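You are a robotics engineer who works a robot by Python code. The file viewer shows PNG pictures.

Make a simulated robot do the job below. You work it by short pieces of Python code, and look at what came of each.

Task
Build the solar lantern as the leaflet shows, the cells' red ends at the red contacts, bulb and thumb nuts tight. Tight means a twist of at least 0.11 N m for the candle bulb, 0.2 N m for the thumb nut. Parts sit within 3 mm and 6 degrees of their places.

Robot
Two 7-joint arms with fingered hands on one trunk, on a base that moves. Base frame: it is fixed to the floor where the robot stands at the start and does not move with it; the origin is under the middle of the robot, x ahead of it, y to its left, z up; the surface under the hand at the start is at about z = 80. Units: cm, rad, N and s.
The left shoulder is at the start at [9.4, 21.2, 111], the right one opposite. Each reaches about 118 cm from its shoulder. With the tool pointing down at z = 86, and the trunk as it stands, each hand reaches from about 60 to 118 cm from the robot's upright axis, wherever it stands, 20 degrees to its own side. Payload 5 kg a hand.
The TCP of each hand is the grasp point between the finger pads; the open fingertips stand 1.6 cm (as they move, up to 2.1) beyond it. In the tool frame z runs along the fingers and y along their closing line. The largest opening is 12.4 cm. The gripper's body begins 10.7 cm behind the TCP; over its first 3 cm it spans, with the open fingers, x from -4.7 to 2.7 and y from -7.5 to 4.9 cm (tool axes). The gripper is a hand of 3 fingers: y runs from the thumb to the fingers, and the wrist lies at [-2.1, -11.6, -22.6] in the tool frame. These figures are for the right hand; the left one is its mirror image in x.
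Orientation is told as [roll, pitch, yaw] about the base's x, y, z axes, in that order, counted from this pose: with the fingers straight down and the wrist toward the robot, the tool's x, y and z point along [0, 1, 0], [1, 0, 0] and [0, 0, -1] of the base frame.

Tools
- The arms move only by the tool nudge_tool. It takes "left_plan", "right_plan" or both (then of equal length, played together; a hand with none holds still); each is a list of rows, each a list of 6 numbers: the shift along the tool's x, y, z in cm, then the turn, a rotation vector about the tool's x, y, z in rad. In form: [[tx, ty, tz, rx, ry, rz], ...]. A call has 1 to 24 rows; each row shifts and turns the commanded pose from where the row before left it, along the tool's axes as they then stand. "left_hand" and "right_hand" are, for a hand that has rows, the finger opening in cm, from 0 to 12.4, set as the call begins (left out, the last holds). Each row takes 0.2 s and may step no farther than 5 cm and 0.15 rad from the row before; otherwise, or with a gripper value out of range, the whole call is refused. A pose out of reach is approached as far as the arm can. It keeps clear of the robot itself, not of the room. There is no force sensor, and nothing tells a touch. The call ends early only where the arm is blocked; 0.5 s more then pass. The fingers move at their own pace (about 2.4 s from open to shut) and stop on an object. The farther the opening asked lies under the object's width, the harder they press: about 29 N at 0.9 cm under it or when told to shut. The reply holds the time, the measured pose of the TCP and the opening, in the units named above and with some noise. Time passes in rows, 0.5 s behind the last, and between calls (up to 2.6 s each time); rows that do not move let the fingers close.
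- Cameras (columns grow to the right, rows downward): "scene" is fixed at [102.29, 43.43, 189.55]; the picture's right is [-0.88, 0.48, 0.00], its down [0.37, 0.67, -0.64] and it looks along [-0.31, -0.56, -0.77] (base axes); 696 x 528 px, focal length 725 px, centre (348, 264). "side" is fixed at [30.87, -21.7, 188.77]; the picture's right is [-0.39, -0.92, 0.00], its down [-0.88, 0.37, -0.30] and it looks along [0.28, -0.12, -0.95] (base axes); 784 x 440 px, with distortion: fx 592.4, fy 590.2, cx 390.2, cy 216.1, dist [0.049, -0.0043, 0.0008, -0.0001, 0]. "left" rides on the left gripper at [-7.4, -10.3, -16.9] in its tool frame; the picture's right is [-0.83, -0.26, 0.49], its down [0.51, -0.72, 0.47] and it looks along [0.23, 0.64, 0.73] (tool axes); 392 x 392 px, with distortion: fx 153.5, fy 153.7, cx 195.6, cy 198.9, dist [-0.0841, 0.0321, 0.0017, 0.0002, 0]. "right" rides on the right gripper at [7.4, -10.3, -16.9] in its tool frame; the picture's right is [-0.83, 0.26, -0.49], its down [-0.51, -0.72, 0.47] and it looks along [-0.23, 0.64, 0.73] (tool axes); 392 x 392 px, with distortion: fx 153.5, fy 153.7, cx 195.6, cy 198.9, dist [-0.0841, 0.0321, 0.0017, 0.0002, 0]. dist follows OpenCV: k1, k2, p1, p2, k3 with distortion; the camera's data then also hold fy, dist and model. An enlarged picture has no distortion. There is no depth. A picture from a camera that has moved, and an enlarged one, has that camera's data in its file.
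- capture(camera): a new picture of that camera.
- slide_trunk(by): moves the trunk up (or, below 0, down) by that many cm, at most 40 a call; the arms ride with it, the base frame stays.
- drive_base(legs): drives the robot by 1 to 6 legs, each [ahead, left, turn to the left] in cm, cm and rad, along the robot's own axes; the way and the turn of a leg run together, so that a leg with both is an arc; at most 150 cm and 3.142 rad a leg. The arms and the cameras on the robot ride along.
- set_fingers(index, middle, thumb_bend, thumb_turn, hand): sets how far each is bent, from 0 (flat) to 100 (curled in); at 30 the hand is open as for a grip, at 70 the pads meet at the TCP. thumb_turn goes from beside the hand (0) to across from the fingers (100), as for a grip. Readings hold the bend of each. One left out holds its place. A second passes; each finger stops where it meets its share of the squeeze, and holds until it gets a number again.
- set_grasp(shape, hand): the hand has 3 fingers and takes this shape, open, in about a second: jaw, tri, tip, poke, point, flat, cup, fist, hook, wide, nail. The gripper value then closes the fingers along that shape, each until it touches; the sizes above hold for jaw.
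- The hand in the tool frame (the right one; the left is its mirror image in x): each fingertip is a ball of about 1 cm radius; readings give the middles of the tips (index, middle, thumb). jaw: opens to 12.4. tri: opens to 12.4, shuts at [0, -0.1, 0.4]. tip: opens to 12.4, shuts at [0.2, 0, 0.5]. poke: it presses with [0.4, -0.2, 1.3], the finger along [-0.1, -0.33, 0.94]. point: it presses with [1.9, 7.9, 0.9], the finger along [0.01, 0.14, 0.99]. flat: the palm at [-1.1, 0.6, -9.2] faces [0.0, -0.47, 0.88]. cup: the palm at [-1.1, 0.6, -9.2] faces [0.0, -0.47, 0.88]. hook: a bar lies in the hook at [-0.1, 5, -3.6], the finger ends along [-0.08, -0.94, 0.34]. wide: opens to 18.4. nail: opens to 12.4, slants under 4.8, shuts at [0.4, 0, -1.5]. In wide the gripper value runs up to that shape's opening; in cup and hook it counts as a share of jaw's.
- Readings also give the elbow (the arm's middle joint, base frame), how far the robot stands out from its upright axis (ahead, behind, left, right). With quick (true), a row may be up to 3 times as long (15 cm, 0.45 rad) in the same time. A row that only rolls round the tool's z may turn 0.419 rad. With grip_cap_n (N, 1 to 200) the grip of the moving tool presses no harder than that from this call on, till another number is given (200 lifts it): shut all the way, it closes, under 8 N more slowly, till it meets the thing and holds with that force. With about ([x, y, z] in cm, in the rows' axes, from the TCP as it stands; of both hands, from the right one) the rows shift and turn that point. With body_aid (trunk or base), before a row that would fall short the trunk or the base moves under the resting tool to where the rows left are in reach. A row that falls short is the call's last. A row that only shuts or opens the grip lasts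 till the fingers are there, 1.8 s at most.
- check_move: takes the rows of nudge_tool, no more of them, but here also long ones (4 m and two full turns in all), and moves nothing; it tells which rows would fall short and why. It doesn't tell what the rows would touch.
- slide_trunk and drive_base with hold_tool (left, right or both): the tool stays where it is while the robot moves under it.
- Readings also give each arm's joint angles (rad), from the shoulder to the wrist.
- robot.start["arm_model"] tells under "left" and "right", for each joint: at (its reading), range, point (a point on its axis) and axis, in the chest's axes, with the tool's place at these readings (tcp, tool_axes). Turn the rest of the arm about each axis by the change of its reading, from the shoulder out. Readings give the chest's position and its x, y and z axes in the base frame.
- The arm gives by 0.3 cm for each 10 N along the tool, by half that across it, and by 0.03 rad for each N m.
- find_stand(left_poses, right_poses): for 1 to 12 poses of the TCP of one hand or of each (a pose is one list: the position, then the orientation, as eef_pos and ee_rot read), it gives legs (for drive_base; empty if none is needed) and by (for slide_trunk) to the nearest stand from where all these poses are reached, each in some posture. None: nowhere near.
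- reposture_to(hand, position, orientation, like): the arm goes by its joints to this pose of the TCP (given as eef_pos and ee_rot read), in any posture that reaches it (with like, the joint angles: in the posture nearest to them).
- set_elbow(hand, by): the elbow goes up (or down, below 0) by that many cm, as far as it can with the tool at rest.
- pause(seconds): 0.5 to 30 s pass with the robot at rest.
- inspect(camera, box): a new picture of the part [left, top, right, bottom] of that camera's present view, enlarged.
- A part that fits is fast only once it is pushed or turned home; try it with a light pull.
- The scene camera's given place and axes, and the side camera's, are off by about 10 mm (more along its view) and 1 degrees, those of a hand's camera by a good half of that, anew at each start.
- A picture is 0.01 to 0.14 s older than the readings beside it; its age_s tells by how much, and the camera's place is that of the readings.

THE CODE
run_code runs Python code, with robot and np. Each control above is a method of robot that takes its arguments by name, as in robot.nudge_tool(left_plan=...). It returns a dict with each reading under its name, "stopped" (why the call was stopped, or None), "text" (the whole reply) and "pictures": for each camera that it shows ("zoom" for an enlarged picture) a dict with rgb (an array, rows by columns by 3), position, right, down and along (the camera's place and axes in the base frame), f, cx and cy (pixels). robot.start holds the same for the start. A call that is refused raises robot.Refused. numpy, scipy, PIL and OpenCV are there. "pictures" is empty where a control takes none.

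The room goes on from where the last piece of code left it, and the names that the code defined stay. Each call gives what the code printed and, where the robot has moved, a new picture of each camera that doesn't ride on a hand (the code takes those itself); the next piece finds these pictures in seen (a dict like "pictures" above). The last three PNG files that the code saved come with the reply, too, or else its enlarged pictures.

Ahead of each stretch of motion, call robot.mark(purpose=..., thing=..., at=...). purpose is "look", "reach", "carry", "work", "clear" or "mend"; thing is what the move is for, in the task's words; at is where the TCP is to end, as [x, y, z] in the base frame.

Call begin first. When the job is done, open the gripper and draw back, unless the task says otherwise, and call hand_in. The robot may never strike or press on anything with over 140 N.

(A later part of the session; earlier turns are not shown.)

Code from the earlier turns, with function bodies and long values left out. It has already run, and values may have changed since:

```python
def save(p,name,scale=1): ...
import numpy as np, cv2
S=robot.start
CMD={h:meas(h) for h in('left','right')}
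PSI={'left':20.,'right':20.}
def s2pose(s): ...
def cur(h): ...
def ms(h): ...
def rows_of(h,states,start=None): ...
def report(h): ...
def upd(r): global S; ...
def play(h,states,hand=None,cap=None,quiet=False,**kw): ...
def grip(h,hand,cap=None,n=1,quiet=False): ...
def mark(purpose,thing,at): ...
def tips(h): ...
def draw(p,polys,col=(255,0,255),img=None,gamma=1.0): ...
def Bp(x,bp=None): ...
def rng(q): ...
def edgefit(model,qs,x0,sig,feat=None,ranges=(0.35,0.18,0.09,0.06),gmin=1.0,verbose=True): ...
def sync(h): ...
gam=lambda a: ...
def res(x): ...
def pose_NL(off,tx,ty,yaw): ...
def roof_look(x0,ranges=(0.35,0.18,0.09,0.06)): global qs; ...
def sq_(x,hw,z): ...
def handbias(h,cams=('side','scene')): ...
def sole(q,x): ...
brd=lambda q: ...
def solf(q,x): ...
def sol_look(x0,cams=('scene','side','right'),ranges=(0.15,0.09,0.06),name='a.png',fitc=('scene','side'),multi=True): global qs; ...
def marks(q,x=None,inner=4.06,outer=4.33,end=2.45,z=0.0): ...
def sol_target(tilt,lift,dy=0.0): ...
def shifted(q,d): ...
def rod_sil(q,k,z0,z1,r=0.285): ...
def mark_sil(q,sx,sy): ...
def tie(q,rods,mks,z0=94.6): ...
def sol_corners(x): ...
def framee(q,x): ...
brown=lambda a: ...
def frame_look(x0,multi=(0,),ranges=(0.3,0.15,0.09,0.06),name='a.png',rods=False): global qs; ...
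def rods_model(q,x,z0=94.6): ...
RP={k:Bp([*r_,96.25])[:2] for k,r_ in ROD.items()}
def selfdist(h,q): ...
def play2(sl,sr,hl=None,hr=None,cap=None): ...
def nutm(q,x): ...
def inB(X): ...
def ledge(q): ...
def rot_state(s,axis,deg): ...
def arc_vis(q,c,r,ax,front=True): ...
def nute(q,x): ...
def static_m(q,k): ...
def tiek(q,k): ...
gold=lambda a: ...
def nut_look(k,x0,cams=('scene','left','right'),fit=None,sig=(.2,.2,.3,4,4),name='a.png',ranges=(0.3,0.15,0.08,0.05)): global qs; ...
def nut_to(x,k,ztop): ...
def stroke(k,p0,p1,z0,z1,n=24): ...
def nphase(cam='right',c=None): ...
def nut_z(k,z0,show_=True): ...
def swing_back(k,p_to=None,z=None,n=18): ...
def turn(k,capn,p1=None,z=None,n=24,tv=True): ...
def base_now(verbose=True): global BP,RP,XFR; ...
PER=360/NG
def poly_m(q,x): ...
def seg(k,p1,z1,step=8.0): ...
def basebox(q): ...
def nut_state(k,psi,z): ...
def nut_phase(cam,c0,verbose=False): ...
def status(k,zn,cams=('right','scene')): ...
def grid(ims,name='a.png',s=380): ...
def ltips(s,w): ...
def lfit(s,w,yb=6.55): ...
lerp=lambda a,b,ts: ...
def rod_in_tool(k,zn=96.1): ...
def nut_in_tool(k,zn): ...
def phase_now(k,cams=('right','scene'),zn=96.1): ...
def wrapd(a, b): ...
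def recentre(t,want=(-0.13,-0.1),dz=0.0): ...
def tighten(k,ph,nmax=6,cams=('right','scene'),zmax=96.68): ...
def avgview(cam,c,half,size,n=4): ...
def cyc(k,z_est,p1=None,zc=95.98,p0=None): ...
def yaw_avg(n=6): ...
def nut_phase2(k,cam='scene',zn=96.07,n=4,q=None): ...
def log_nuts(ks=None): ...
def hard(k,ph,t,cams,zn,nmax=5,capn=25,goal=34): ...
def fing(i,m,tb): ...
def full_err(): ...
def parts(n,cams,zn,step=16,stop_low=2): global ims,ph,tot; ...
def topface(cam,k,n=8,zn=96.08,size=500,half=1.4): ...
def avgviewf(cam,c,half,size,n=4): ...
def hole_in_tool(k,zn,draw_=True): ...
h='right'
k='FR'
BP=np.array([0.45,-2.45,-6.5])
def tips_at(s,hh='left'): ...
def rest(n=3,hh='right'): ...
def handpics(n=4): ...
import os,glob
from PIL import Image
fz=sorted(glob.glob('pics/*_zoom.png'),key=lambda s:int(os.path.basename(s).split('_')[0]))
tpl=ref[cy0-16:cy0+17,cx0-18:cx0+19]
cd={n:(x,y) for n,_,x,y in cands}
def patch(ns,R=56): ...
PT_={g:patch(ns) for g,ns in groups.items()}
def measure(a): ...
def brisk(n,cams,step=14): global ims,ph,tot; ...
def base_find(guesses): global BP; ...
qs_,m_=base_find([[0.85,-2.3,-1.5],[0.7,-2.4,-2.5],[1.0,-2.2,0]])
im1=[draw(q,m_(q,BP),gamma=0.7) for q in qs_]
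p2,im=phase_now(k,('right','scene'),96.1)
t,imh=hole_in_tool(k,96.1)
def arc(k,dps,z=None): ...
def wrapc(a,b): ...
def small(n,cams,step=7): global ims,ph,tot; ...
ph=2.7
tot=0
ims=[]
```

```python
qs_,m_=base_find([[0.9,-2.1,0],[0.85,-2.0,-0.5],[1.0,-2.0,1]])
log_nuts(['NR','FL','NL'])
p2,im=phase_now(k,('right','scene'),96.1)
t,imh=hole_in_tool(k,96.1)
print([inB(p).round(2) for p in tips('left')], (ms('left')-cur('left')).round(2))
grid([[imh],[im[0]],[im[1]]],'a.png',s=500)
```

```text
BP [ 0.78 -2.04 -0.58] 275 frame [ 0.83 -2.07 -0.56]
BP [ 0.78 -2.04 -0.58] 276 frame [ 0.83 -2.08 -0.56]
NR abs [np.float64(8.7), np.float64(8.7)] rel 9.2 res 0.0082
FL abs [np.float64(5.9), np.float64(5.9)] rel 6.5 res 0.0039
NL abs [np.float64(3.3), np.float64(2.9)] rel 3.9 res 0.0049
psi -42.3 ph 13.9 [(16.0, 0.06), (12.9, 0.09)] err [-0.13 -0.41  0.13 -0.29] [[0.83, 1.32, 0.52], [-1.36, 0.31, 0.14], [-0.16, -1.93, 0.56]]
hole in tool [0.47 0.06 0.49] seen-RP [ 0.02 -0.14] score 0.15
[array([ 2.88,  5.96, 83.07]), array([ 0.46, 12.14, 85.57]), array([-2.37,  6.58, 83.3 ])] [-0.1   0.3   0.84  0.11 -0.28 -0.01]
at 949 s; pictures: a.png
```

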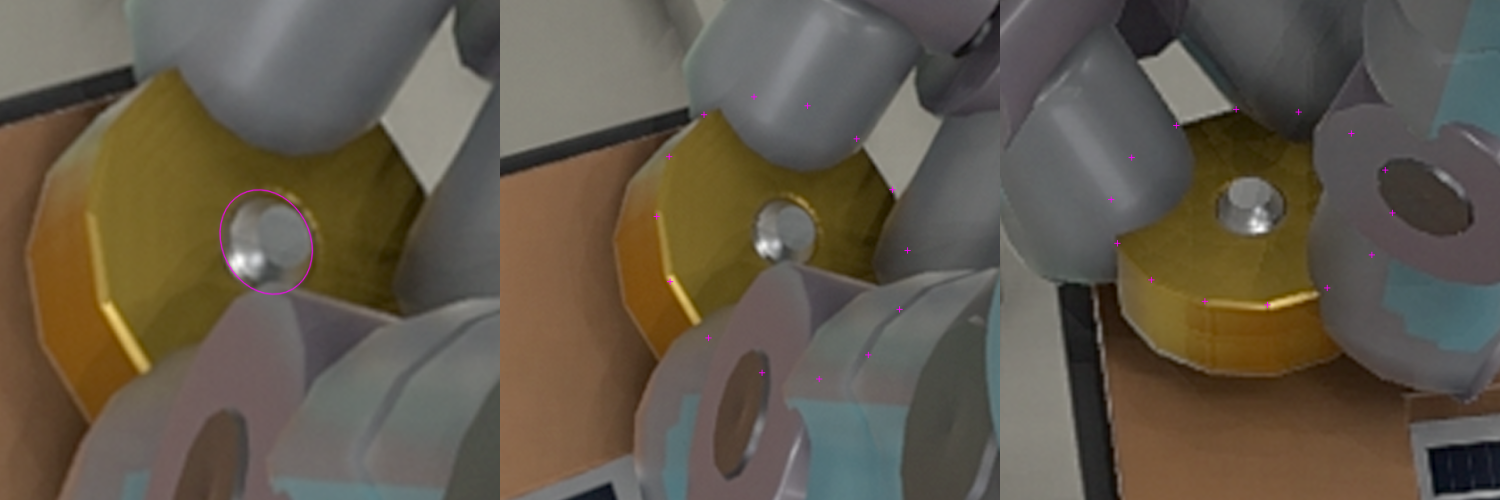

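```python
mark('clear','thumb nut',[*RP[k],98.3])
c=cur(h); m=ms(h)
play(h,[c,c+[0,0,0.2,0,0,0],c+[0,0,0.7,0,0,0],c+[0,0,1.4,0,0,0],c+[0,0.2,2.0,3,0,0]],hand=3.6,quiet=True)
full_err(); print(S['right_joint angles'])
qs_,m_=base_find([[0.8,-2.2,-0.5],[0.78,-2.4,-1],[0.85,-2.0,-0.5]])
log_nuts()
print([inB(p).round(2) for p in tips('left')], (ms('left')-cur('left')).round(2))
```

```text
tool err x -0.09 y -0.07 z -0.19  twist -0.32 yaw -0.33 bend [59.0, 58.0, 59.0, 100.0]
[2.224, 1.325, -1.377, 2.173, 1.059, -1.92, 1.728]
BP [ 0.83 -2.28 -0.04] 359 frame [ 0.89 -2.31 -0.03]
BP [ 0.83 -2.28 -0.04] 355 frame [ 0.89 -2.31 -0.03]
NR abs [np.float64(4.8), np.float64(4.8)] rel 4.9 res 0.0028
FL abs [np.float64(6.7), np.float64(6.5)] rel 6.7 res 0.0031
NL abs [np.float64(3.5), np.float64(3.6)] rel 3.5 res 0.0050
FR abs [np.float64(14.4), np.float64(14.4)] rel 14.4 res 0.0030
[array([ 2.96,  6.3 , 83.11]), array([ 0.55, 12.42, 85.6 ]), array([-2.5 ,  6.94, 83.27])] [-0.07  0.34  0.87  0.15 -0.33 -0.06]
at 952 s; pictures: scene, side, 5183_zoom.png, 5185_zoom.png, 5187_zoom.png
```

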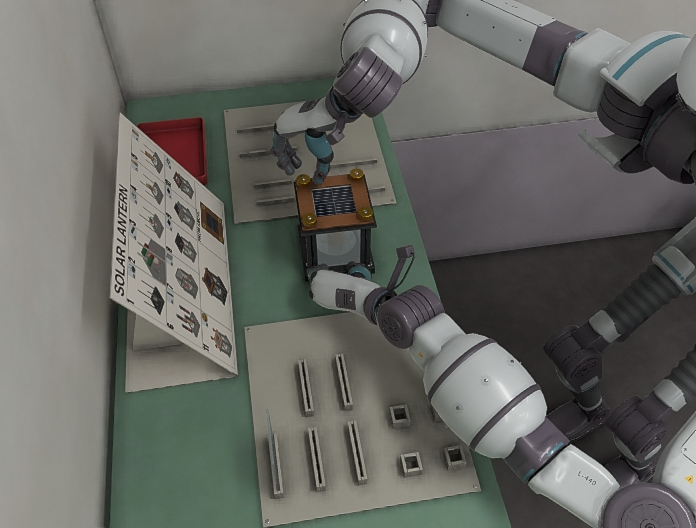

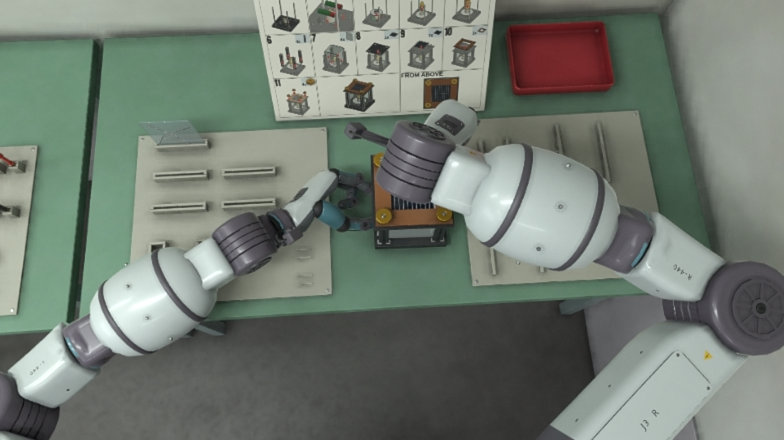

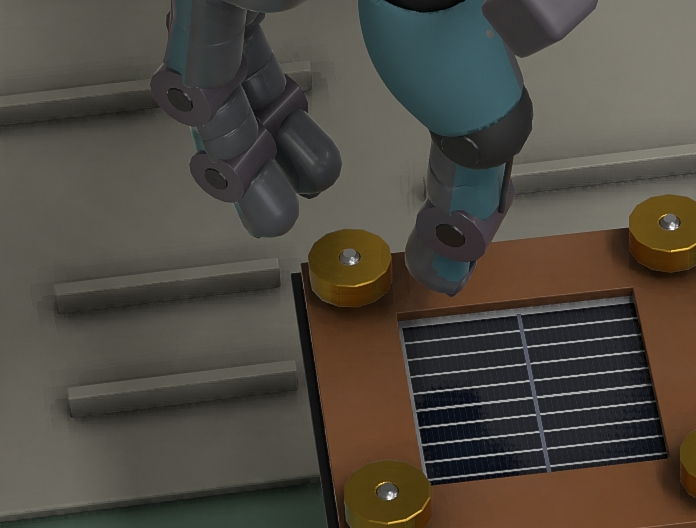

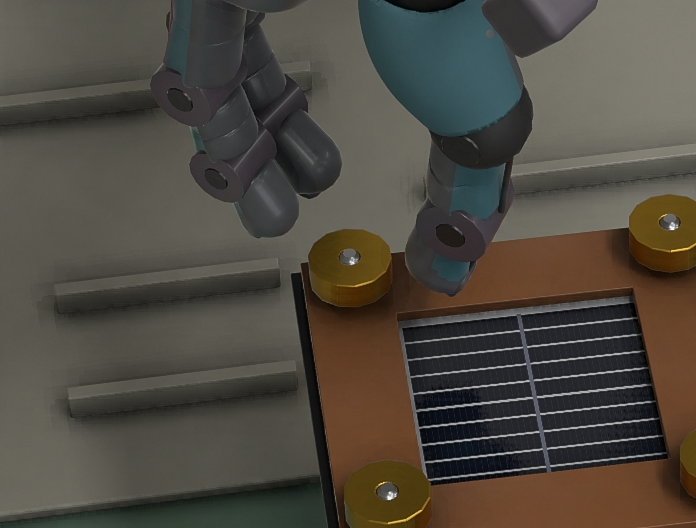

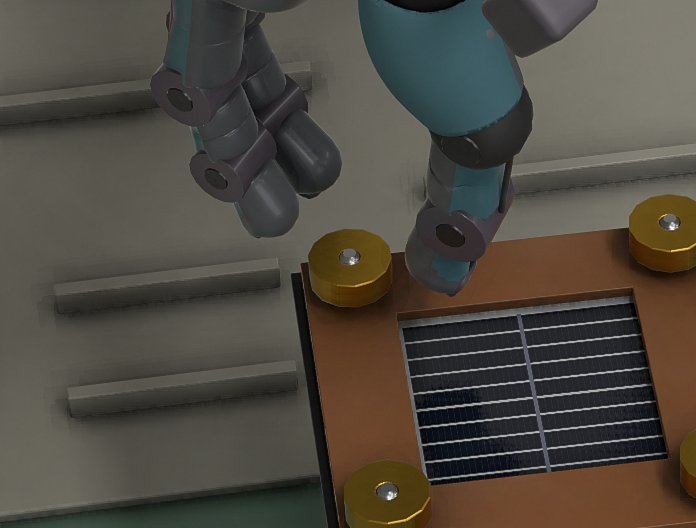

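```python
def left_seat(yb=6.38):
    cl=cur('left'); ml=ms('left'); free=ml.copy(); free[3:]=cl[3:]
    T=[inB(p) for p in tips_at(free)]; ang=np.degrees(np.arctan2(T[2][1]-T[0][1],T[0][0]-T[2][0]))
    s=rot_state(free,[0,0,1],ang); T=[inB(p) for p in tips_at(s)]; mid=(T[0]+T[2])/2; d=Bp([0,yb,0])-Bp([mid[0],mid[1],0]); s[:2]+=d[:2]
    print('turn %.1f'%ang,[inB(p).round(2) for p in tips_at(s)])
    a3=np.array([s[0]+0.03,s[1]-0.2,82.5,*s[3:]]); a2=a3+[0,0.1,1.3,0,0,0]; a1=cl+[-0.05,0.2,1.3,0,0,0]
    return [cl+(a1-cl)*0.5,a1,a1+(a2-a1)*0.5+[0,0,0.05,0,0,0],a2,a2+(a3-a2)*0.35,a2+(a3-a2)*0.7,a3]
sl=left_seat()
k='FL'
r0=cur(h); r1=nut_state(k,112,98.3); r2=nut_state(k,112,96.38)
n=13; u=np.minimum(np.minimum((np.arange(n)+1)/2.5,(n-np.arange(n))/3.0),1.0); tt=np.cumsum(u)/u.sum()
sr=[r0+(r1-r0)*x+[0,0,0.5*np.sin(np.pi*x),0,0,0] for x in tt]+[r1+(r2-r1)*x for x in (0.2,0.5,0.8,0.95,1.0)]
print(len(sr),np.diff([s[3] for s in [r0]+sr]).round(1))
```

```text
turn 6.9 [array([ 2.75,  6.38, 83.11]), array([-0.37, 12.17, 85.63]), array([-2.75,  6.38, 83.27])]
18 [ 5.4 10.8 13.5 13.5 13.5 13.5 13.5 13.5 13.5 13.5 13.5  9.   4.5  0.   0.   0.   0.   0. ]
at 952 s; pictures: none, as the robot has not moved
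```

```python
def play2q(sl,sr,hl=None,hr=None,cap=None):
    n=max(len(sl),len(sr)); sl=list(sl)+[sl[-1]]*(n-len(sl)); sr=list(sr)+[sr[-1]]*(n-len(sr)); assert n<=24
    a={'left_plan':rows_of('left',sl),'right_plan':rows_of('right',sr),'quick':True}
    if hl is not None: a['left_hand']=float(hl)
    if hr is not None: a['right_hand']=float(hr)
    if cap is not None: a['grip_cap_n']=cap
    r=upd(robot.nudge_tool(**a))
    for hh,ss in(('left',sl),('right',sr)): CMD[hh]=s2pose(ss[-1]); PSI[hh]=ss[-1][3]
    if r['stopped']:
        print('STOPPED',r['text']); sync('left'); sync('right'); raise RuntimeError('stopped')
    report('left'); report('right')
ck=robot.check_move(right_plan=rows_of('right',sr)); print(ck['text'][:400])
mark('reach','thumb nut',r2[:3])
play2q(sl,sr)
base_now()
print([inB(p).round(2) for p in tips('left')])
t,im=hole_in_tool(k,96.07); t2,im2=nut_in_tool(k,96.07)
ph,ims_=phase_now(k,('right','side'),96.07); print(S['right_joint angles'])
grid([[im],[im2]],'a.png',s=500)
```

```text
every row is in reach
right fingertips at the last pose, as now bent (base frame): [[65.7, -33.2, 95.7], [68.0, -33.1, 95.7], [66.6, -38.9, 95.8]]
left t 955.9 at [  0.89   4.49  83.45   0.99 -55.65   0.71] err [-0.05  0.2   0.95 -0.63 -0.7  -0.08] w 3.48 bend [60.0, 93.0, 58.0, 100.0] stop None
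right t 955.9 at [  5.6    2.76  96.45 111.74  -0.2    0.03] err [-0.05 -0.08  0.07 -0.26 -0.2   0.03] w 3.59 bend [59.0, 58.0, 59.0, 100.0] stop None
BP [ 0.83 -2.28 -0.04] 359 frame [ 0.89 -2.33 -0.1 ]
[array([ 2.54,  6.28, 83.23]), array([-0.41, 12.18, 85.72]), array([-2.63,  6.48, 83.32])]
hole in tool [-0.18  0.07  0.38] seen-RP [-0.1   0.18] score 0.20
nut seen-RP [-0.09  0.18] in tool [-0.19  0.07  0.38] inl 55
psi 111.7 ph 6.0 [(6.2, 0.15), (5.8, 0.14)] err [-0.05 -0.08  0.07 -0.26] [[0.81, 2.77, 0.46], [-1.5, 2.77, 0.51], [-0.04, -2.83, 0.38]]
[2.11, 1.218, -1.311, 1.714, 2.142, -1.459, -1.075]
at 956 s; pictures: scene, side, a.png
```

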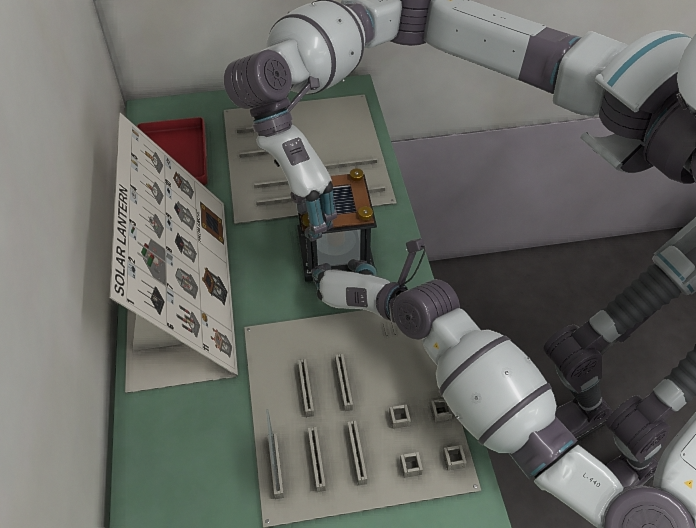

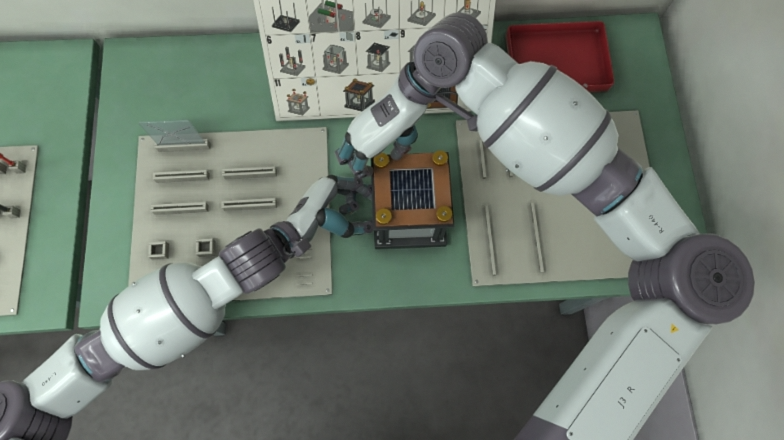

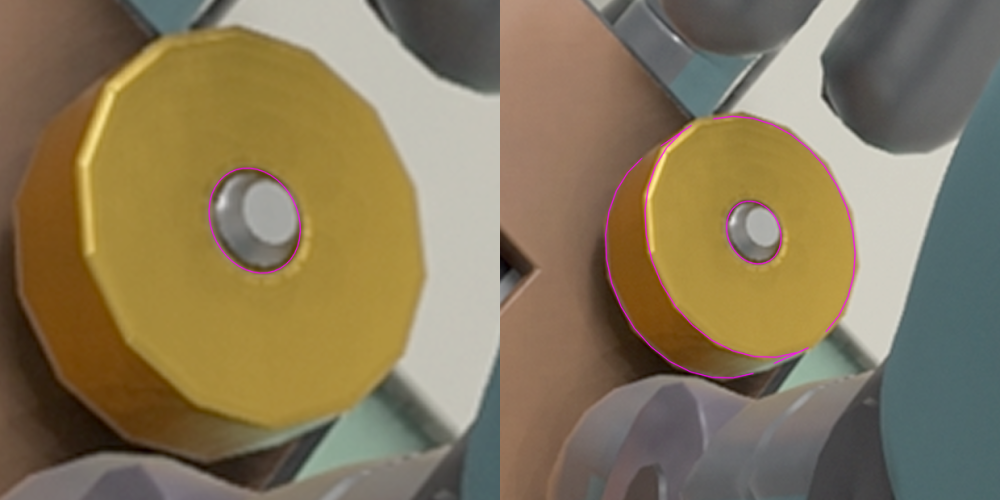

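```python
mark('work','thumb nut',[*RP[k],96.35])
s=recentre((t+t2)/2,(-0.2,-0.08),dz=-0.1)
play(h,[s],quiet=True,hand=0,cap=11); grip(h,0,cap=11,quiet=True)
cams=('right','side')
p1,im=phase_now(k,cams,96.07); full_err(); ims=[im]; t,imh=hole_in_tool(k,96.07)
f=S['right_fingertips']; t0=S['time_s']
if abs(f[2][0])<0.35 and ms(h)[2]<96.6:
    play(h,arc(k,[-24,-48]),quiet=True,quick=True); print('dt',S['time_s']-t0)
    p2,im=phase_now(k,cams,96.07); full_err(); ims.append(im); t,imh=hole_in_tool(k,96.07)
    print('advance mod',(p1-p2)%PER)
base_now(); grid(ims,'a.png',s=460)
```

```text
psi 111.7 ph 20.0 [(18.3, 0.15), (20.9, 0.19)] err [-0.16 -0.12  0.12 -0.32] [[0.92, 1.3, 0.54], [-1.57, 1.05, 0.5], [0.09, -1.99, 0.38]]
   tool err x 0.19 y -0.06 z 0.12  twist -0.32 yaw -0.32 bend [68.0, 70.0, 66.0, 100.0]
hole in tool [-0.27  0.02  0.33] seen-RP [-0.18  0.26] score 0.13
dt 1.6000000000000227
psi 63.5 ph 7.5 [(8.4, 0.11), (4.0, 0.06)] err [-0.23 -0.08  0.2  -0.5 ] [[0.95, 0.75, 0.5], [-1.55, 1.06, 0.56], [-0.3, -1.93, 0.37]]
   tool err x 0.17 y -0.17 z 0.20  twist -0.40 yaw -0.50 bend [70.0, 69.0, 69.0, 100.0]
hole in tool [-0.52  0.08  0.41] seen-RP [0.26 0.14] score 0.14
advance mod 12.461620153804144
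BP [ 0.99 -2.26  0.48] 327 frame [ 1.05 -2.28  0.58]
at 959 s; pictures: scene, side, a.png
```

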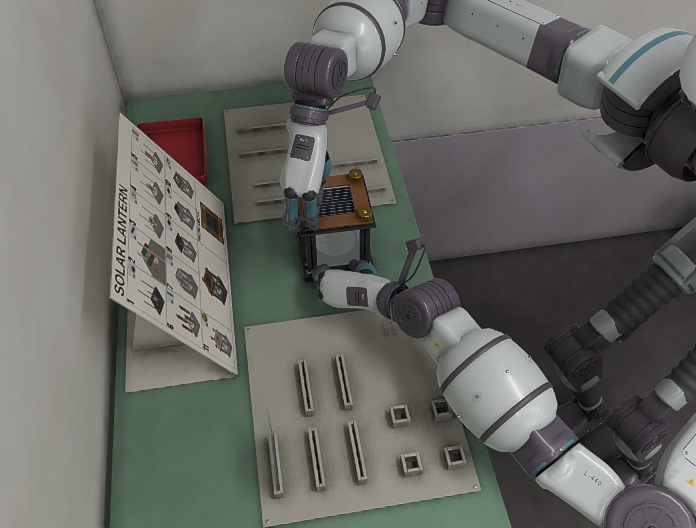

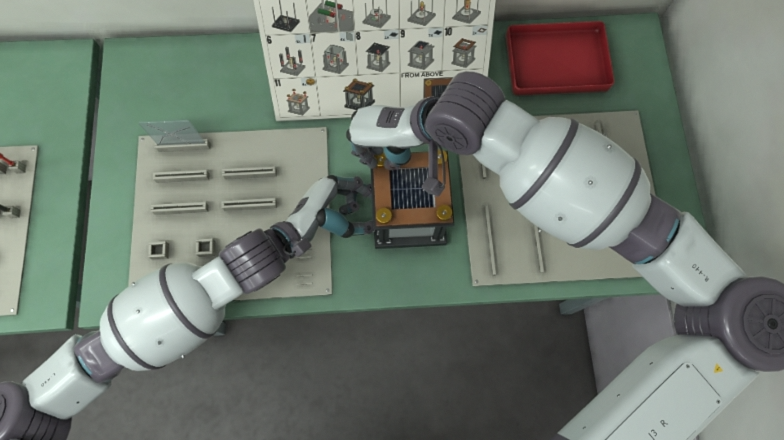

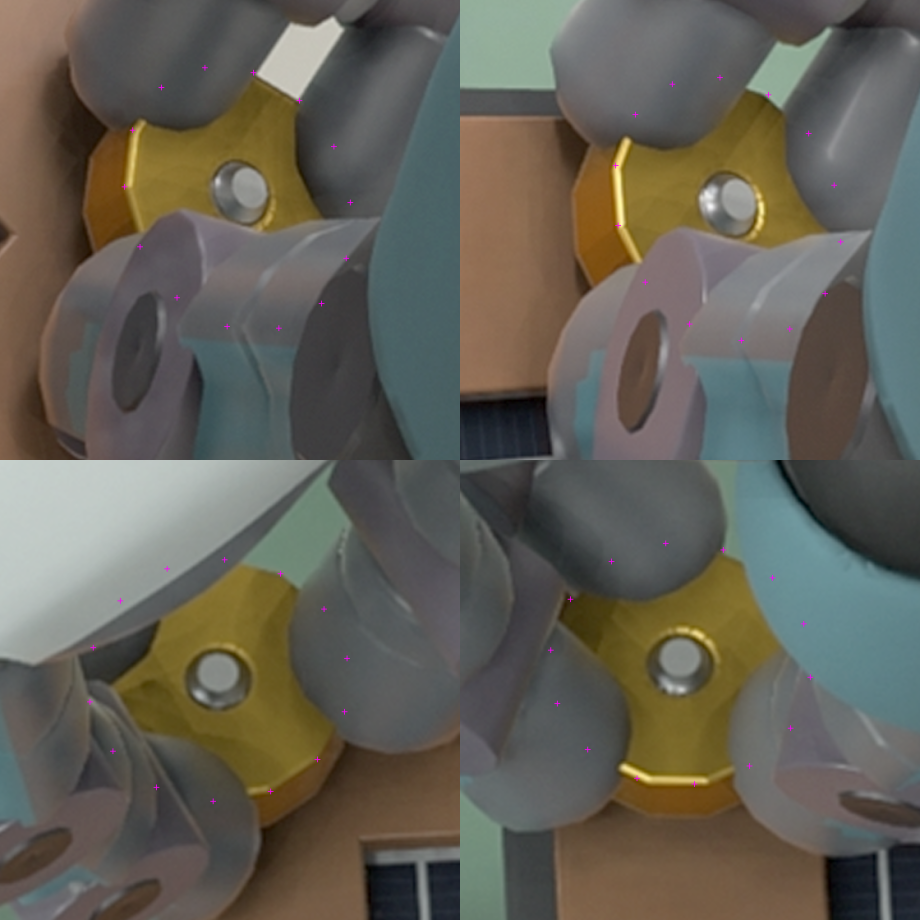

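```python
def zl(n): 
    return np.asarray(Image.open('pics/%d_zoom.png'%n).convert('RGB'))
nums=[int(os.path.basename(f).split('_')[0]) for f in fz]
rz=[n for n in nums if 3950<n<4360 and Image.open('pics/%d_zoom.png'%n).size==(392,392)]
print(len(rz),rz)
sel=rz[::max(1,len(rz)//24)][:24]
ts=[]
for n in sel:
    a=np.ascontiguousarray(cv2.resize(zl(n)[60:330,60:330],(260,260))); cv2.putText(a,str(n),(4,16),0,0.55,(255,255,0),1); ts.append(a)
while len(ts)%6: ts.append(np.zeros_like(ts[0]))
save(np.concatenate([np.concatenate(ts[i:i+6],1) for i in range(0,len(ts),6)],0),'a.png')
```

```text
44 [3951, 3964, 3975, 3984, 3989, 3999, 4006, 4013, 4020, 4027, 4034, 4040, 4054, 4059, 4062, 4067, 4074, 4163, 4168, 4171, 4182, 4187, 4190, 4198, 4203, 4212, 4220, 4231, 4233, 4235, 4237, 4239, 4241, 4243, 4245, 4295, 4297, 4299, 4301, 4303, 4305, 4307, 4309, 4359]
at 959 s; pictures: a.png
```

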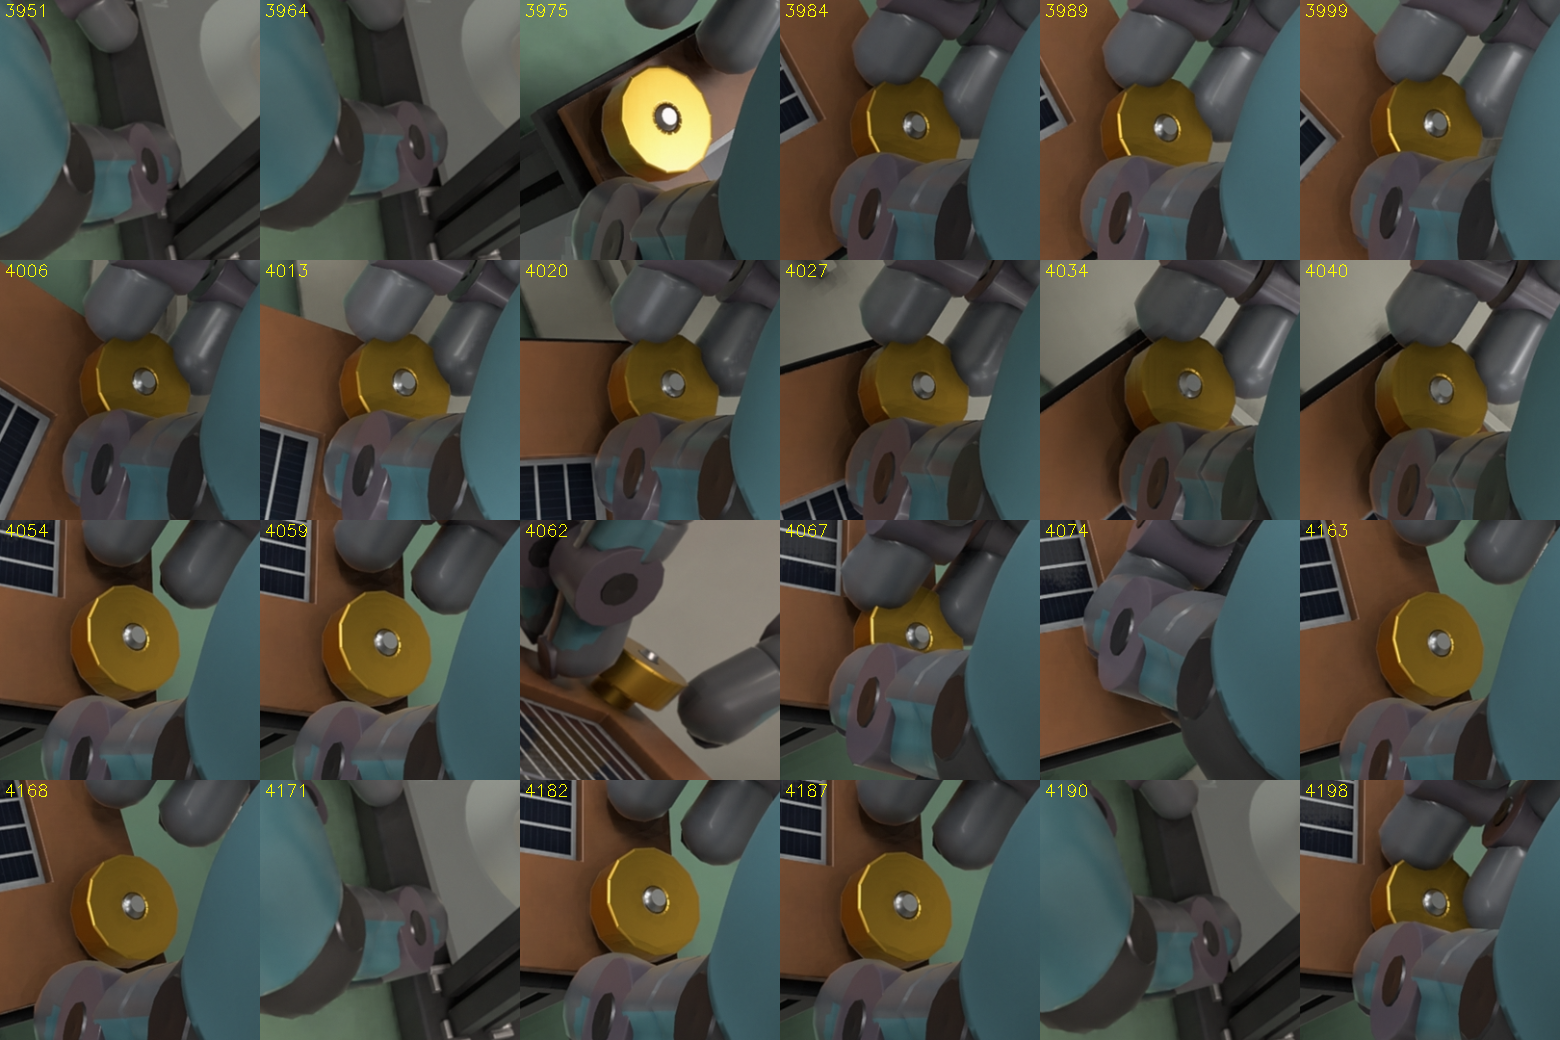

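```python
fz=sorted(glob.glob('pics/*_zoom.png'),key=lambda s:int(os.path.basename(s).split('_')[0]))
cands=[]
for f in fz:
    n=int(os.path.basename(f).split('_')[0])
    if n<4822: continue
    a=np.asarray(Image.open(f).convert('RGB'))
    if a.shape[:2]!=(528,696): continue
    sub=a[225:295,315:385].astype(np.float32)
    r=cv2.matchTemplate(sub,tpl,cv2.TM_CCOEFF_NORMED); _,mx,_,loc=cv2.minMaxLoc(r)
    if mx>0.8: cands.append((n,round(mx,3),315+loc[0]+18,225+loc[1]+16))
print([c for c in cands if c[0]>5120])
cd.update({n:(x,y) for n,_,x,y in cands})
G2={'FR952':[n for n,_,_,_ in cands if 5173<=n<=5187],'FR940':[n for n,_,_,_ in cands if 4875<=n<=4889]}
for g,ns in G2.items():
    PT_[g]=patch(ns); v=measure(PT_[g]); print(g,len(ns),v.round(2),'rim-tip dy %.2f'%(v[1]-v[4]))
save(np.concatenate([cv2.resize(np.clip(PT_[g][36:76,36:76],0,255).astype(np.uint8),(400,400),interpolation=cv2.INTER_CUBIC) for g in ['FR45','FR66b','FR940','FR952']],1),'a.png')
```

```text
[(5125, 0.918, 352, 253), (5127, 0.918, 352, 253), (5129, 0.918, 352, 253), (5131, 0.918, 352, 253), (5133, 0.918, 352, 253), (5135, 0.918, 352, 253), (5137, 0.918, 352, 253), (5139, 0.918, 352, 253), (5173, 0.904, 350, 257), (5175, 0.904, 350, 257), (5177, 0.905, 350, 257), (5179, 0.903, 350, 257), (5181, 0.904, 350, 257), (5183, 0.904, 350, 257), (5185, 0.904, 350, 257), (5187, 0.903, 350, 257)]
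FR952 8 [ -0.23   0.42 266.9   -0.59  -4.02  78.06] rim-tip dy 4.44
FR940 8 [  0.32   0.12 254.75   0.12  -4.52  68.67] rim-tip dy 4.65
at 959 s; pictures: a.png
```

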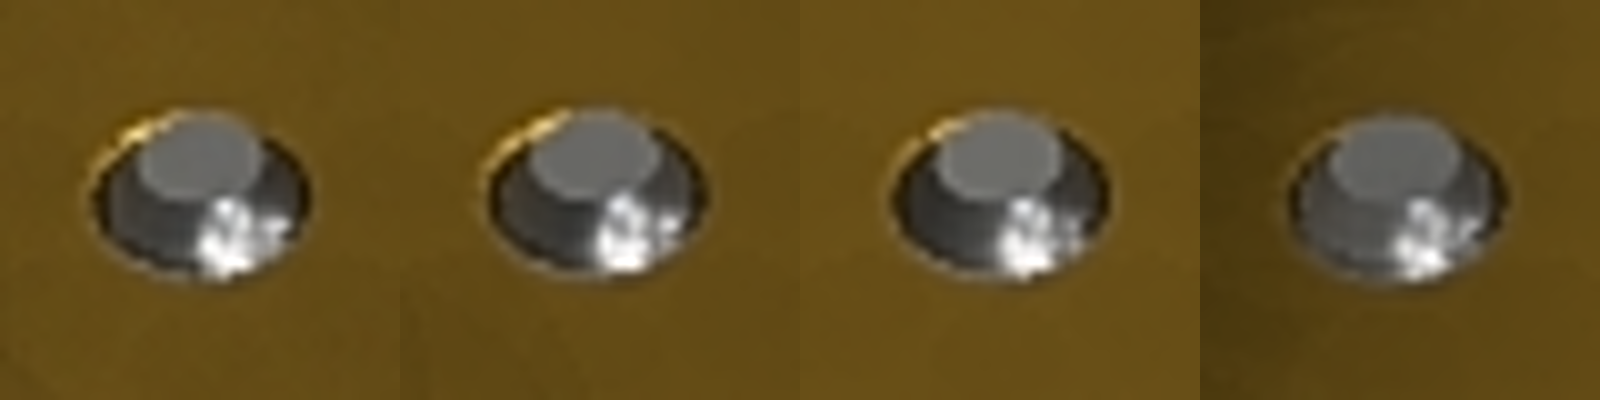

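```python
base_now()
for i in range(2): p2,im=phase_now(k,('right','side','scene'),96.07)
grid([[x] for x in im],'a.png',s=520)
print([inB(p).round(2) for p in tips('left')], (ms('left')-cur('left')).round(2))
log_nuts(['NR','NL','FR'])
```

```text
BP [ 1.   -2.25  0.51] 309 frame [ 1.05 -2.28  0.59]
psi 63.5 ph 17.6 [(8.6, 0.07), (4.7, 0.08), (17.7, 0.41)] err [-0.23 -0.08  0.2  -0.5 ] [[0.95, 0.75, 0.5], [-1.55, 1.06, 0.56], [-0.3, -1.93, 0.37]]
psi 63.5 ph 20.2 [(7.6, 0.11), (5.0, 0.09), (20.1, 0.36)] err [-0.23 -0.08  0.2  -0.5 ] [[0.95, 0.75, 0.5], [-1.55, 1.06, 0.56], [-0.3, -1.93, 0.37]]
[array([ 2.71,  6.24, 83.23]), array([-0.52, 12.2 , 85.72]), array([-3.05,  6.43, 83.41])] [-0.21  0.23  1.06 -0.26 -0.77  0.09]
BP [ 1.   -2.25  0.51] 319 frame [ 1.05 -2.28  0.59]
NR abs [np.float64(6.0), np.float64(6.0)] rel 5.4 res 0.0029
NL abs [np.float64(5.3), np.float64(5.4)] rel 4.8 res 0.0042
FR abs [np.float64(11.1), np.float64(8.6)] rel 10.6 res 0.0924
at 959 s; pictures: a.png
```

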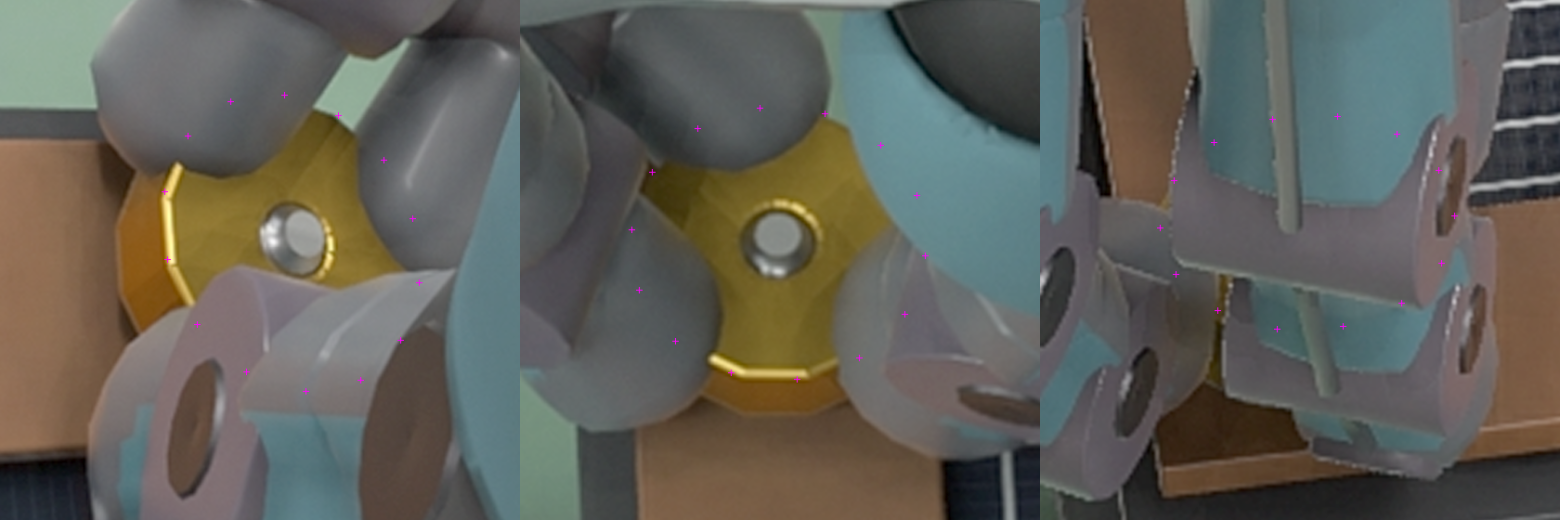

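```python
ph=10.5
s=recentre((-0.52,0.0),(-0.32,0.0)); dd=s-cur(h)
c=cur(h); st=[]
for p in (-24,-48,-72):
    a=np.radians(p); e=dd.copy(); e[:2]=np.array([[np.cos(a),-np.sin(a)],[np.sin(a),np.cos(a)]])@dd[:2]; st.append(arc(k,[p])[0]+e)
t0=S['time_s']
play(h,st,quiet=True,quick=True); print('dt',S['time_s']-t0)
base_now()
p2,im=phase_now(k,('right','scene'),96.07); full_err(); t,imh=hole_in_tool(k,96.07)
grid([[x] for x in im],'a.png',s=520)
```

```text
dt 1.6000000000000227
BP [ 1.06 -2.21  0.19] 162 frame [ 1.15 -2.27  0.58]
psi -8.3 ph 25.0 [(22.8, 0.07), (2.8, 0.06)] err [-0.04  0.52  0.37 -0.34] [[0.98, 0.71, 0.5], [-1.74, 1.96, 0.74], [-0.32, -1.74, 0.35]]
   tool err x 0.51 y -0.12 z 0.37  twist -0.34 yaw -0.34 bend [70.0, 62.0, 68.0, 100.0]
hole in tool [-0.01 -0.11  0.58] seen-RP [0.06 0.46] score 0.11
at 961 s; pictures: scene, side, a.png
```

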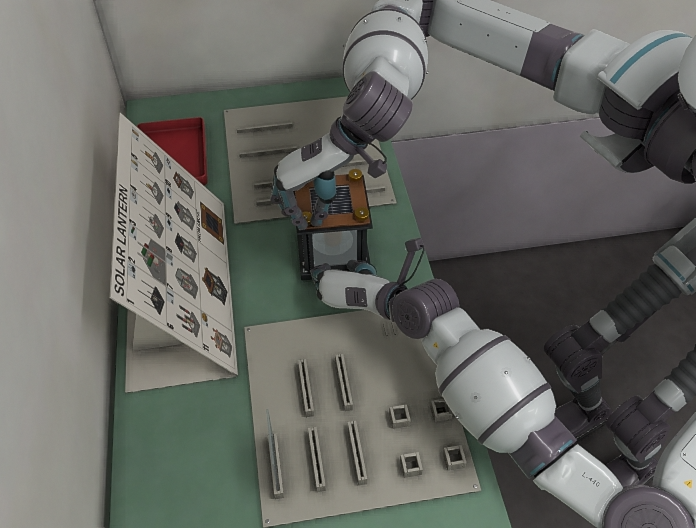

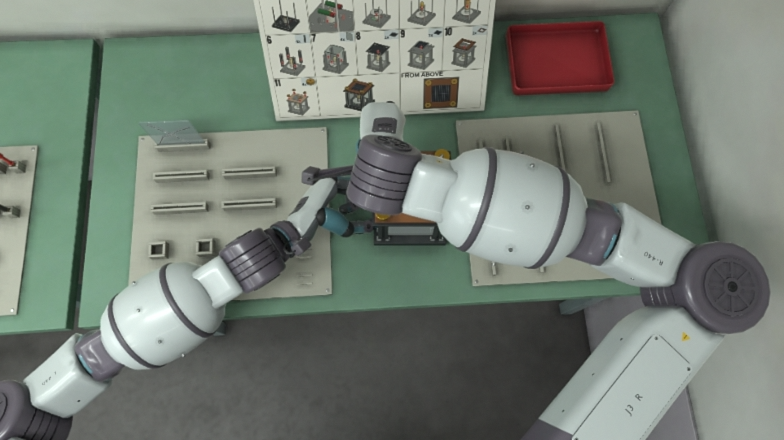

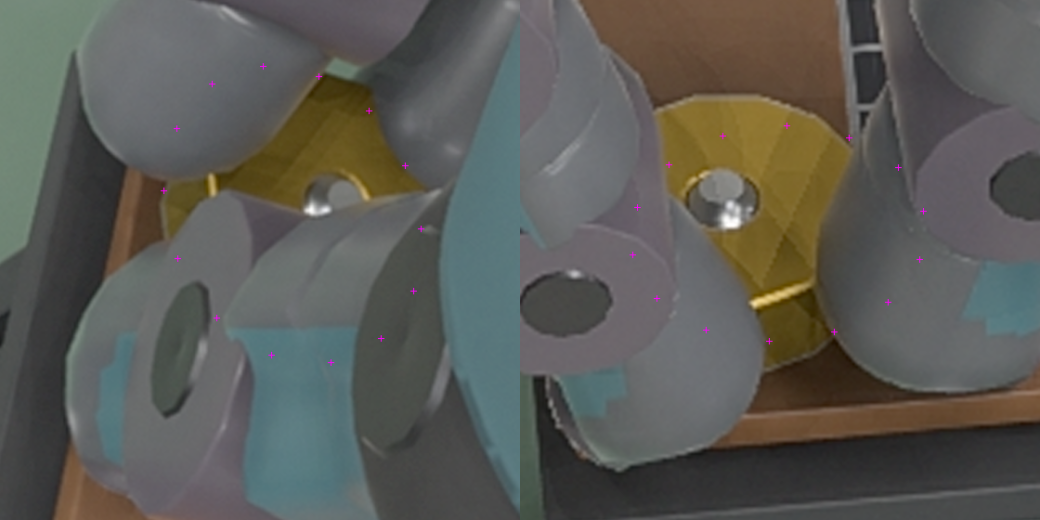

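```python
mark('clear','thumb nut',[*RP[k],98.2])
c=cur(h)
play(h,[c+[0,0.2,0.35,1,0,0],c+[0,0.3,0.7,2,0,0],c+[0,0.3,1.3,4,0,0],c+[0,0.3,1.9,6,0,0]],hand=3.6,quiet=True)
full_err()
qs_,m_=base_find([[1.2,-2.3,0.5],[1.3,-2.5,0],[1.1,-2.6,1.0]])
log_nuts()
print([inB(p).round(2) for p in tips('left')], (ms('left')-cur('left')).round(2))
```

```text
tool err x 0.03 y -0.10 z -0.22  twist -0.29 yaw -0.26 bend [58.0, 58.0, 58.0, 100.0]
BP [ 1.28 -2.43 -2.42] 281 frame [ 1.32 -2.46 -2.35]
BP [ 1.28 -2.43 -2.42] 282 frame [ 1.32 -2.46 -2.33]
NR abs [np.float64(3.1), np.float64(3.1)] rel 5.5 res 0.0027
FL abs [np.float64(19.2), np.float64(19.1)] rel 21.6 res 0.0050
NL abs [np.float64(2.0), np.float64(2.2)] rel 4.4 res 0.0050
FR abs [np.float64(14.1), np.float64(15.3)] rel 16.6 res 0.0332
[array([ 1.82,  6.58, 83.23]), array([-1.11, 12.27, 85.65]), array([-3.28,  6.47, 83.41])] [ 0.06  0.16  0.98 -0.25 -0.8  -0.03]
at 962 s; pictures: scene, side, 5432_zoom.png, 5434_zoom.png, 5436_zoom.png
```

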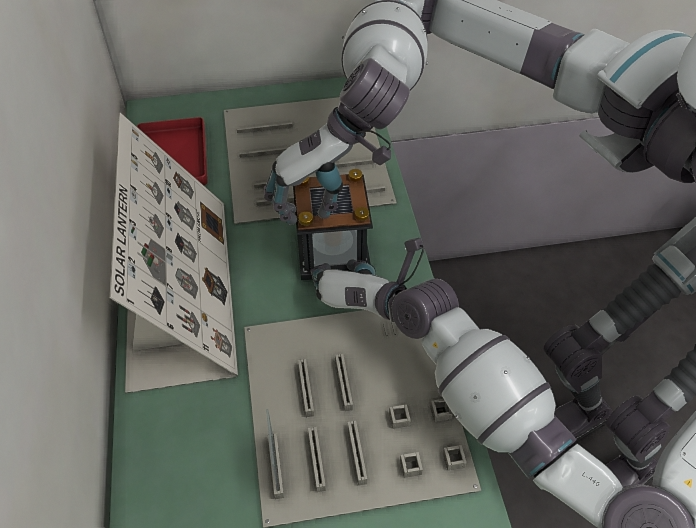

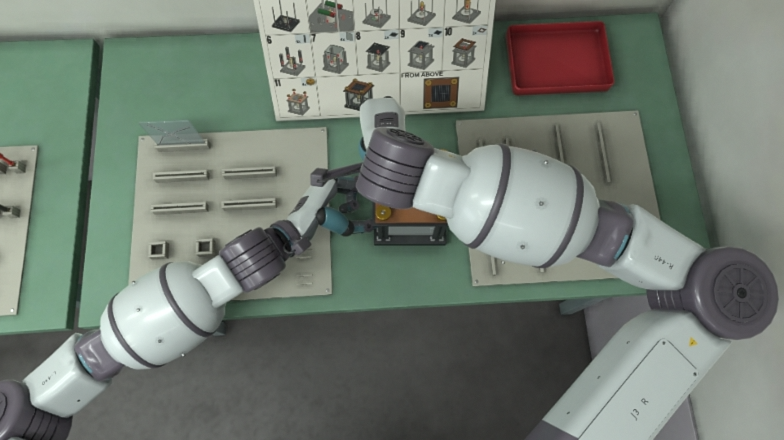

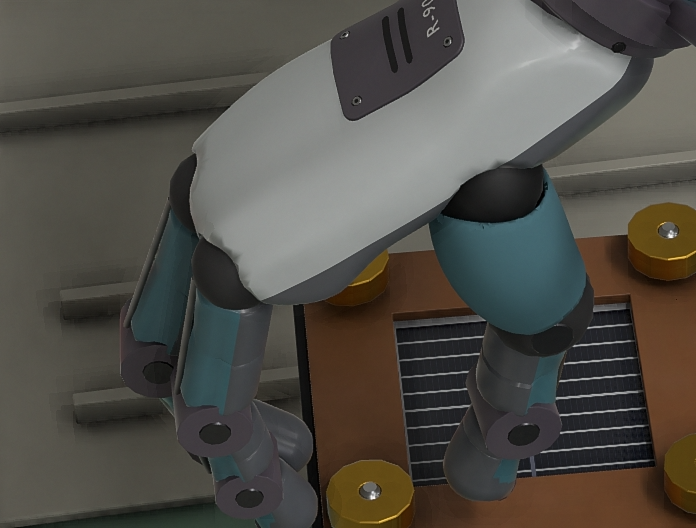

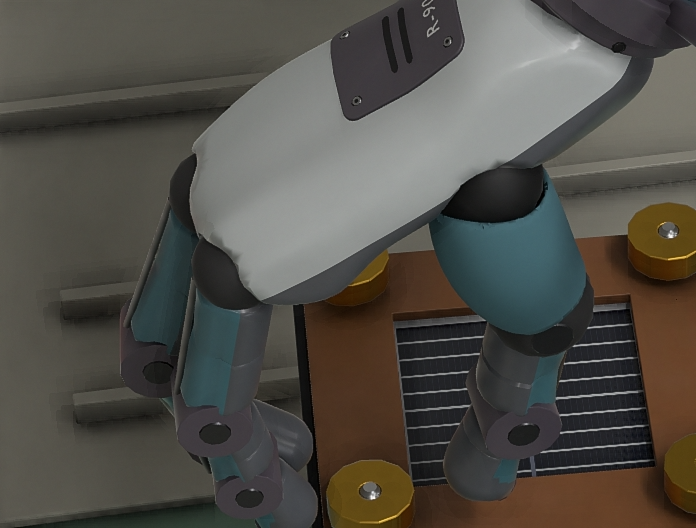

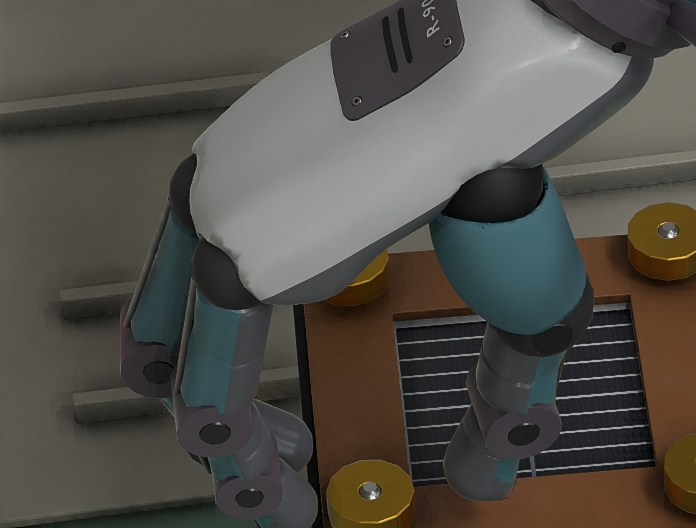

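```python
fz=sorted(glob.glob('pics/*_zoom.png'),key=lambda s:int(os.path.basename(s).split('_')[0]))
def scan(lo,hi):
    out=[]
    for f in fz:
        n=int(os.path.basename(f).split('_')[0])
        if not lo<=n<=hi: continue
        a=np.asarray(Image.open(f).convert('RGB'))
        if a.shape[:2]!=(528,696): continue
        r=cv2.matchTemplate(a[225:295,315:385].astype(np.float32),tpl,cv2.TM_CCOEFF_NORMED); _,mx,_,loc=cv2.minMaxLoc(r)
        if mx>0.6: out.append((n,round(mx,2),315+loc[0]+18,225+loc[1]+16))
    return out
cs=scan(4540,4620)+scan(4825,4890)+scan(5120,5190)+scan(5370,5440)
cd.update({n:(x,y) for n,_,x,y in cs})
gr=[]
for c_ in cs:
    if gr and c_[0]-gr[-1][-1][0]==2 and len(gr[-1])<8 and abs(c_[1]-gr[-1][-1][1])<0.015 and c_[2:]==gr[-1][-1][2:]: gr[-1].append(c_)
    else: gr.append([c_])
gr=[g for g in gr if len(g)>=4]
ts=[]
for g in gr:
    a=patch([x[0] for x in g]); v=measure(a); print(g[0],len(g),v.round(2),'dy %.2f'%(v[1]-v[4]))
    t_=np.ascontiguousarray(cv2.resize(np.clip(a*1.4,0,255).astype(np.uint8),(336,336),interpolation=cv2.INTER_CUBIC)); cv2.putText(t_,str(g[0][0]),(4,16),0,0.55,(255,255,0),1); ts.append(t_)
while len(ts)%4: ts.append(np.zeros_like(ts[0]))
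save(np.concatenate([np.concatenate(ts[i:i+4],1) for i in range(0,len(ts),4)],0),'a.png')
```

```text
(4552, 0.92, 348, 257) 8 [  0.72   0.21 256.14   0.6   -3.4   95.97] dy 3.61
(4568, 0.8, 345, 257) 8 [  0.41  -0.2  290.3   -0.55  -3.43 107.89] dy 3.23
(4584, 0.79, 348, 258) 8 [  0.07   0.11 288.5   -0.76  -3.15 114.36] dy 3.26
(4600, 0.95, 350, 255) 8 [ -0.    -0.03 252.8   -0.41  -4.55  70.66] dy 4.52
(4827, 0.92, 349, 256) 5 [  0.93  -0.1  256.49   0.92  -4.63  74.06] dy 4.54
(4843, 0.81, 347, 254) 8 [  0.26   0.05 286.62  -0.87  -3.03 111.22] dy 3.08
(4859, 0.77, 350, 257) 8 [ -0.13  -0.51 283.53  -0.23  -4.6  103.88] dy 4.09
(4875, 1.0, 345, 252) 8 [  0.32   0.12 254.75   0.12  -4.52  68.67] dy 4.65
(5125, 0.92, 352, 253) 8 [ -0.02  -0.25 256.06   0.09  -4.9   67.16] dy 4.65
(5141, 0.78, 346, 258) 8 [ -0.28  -0.02 289.32  -0.35  -3.75 104.77] dy 3.73
(5157, 0.79, 351, 256) 8 [  0.16  -0.08 286.25   0.4   -3.76 114.67] dy 3.68
(5173, 0.9, 350, 257) 8 [ -0.23   0.42 266.9   -0.59  -4.02  78.06] dy 4.44
(5374, 0.93, 350, 255) 8 [  0.66  -0.14 257.02   0.67  -4.6   73.23] dy 4.46
(5390, 0.9, 346, 258) 8 [  0.52  -0.58 288.17   0.18  -5.27  81.91] dy 4.69
(5406, 0.8, 347, 254) 8 [  0.59  -0.39 285.    -0.22  -3.43 115.89] dy 3.04
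at 962 s; pictures: a.png
```

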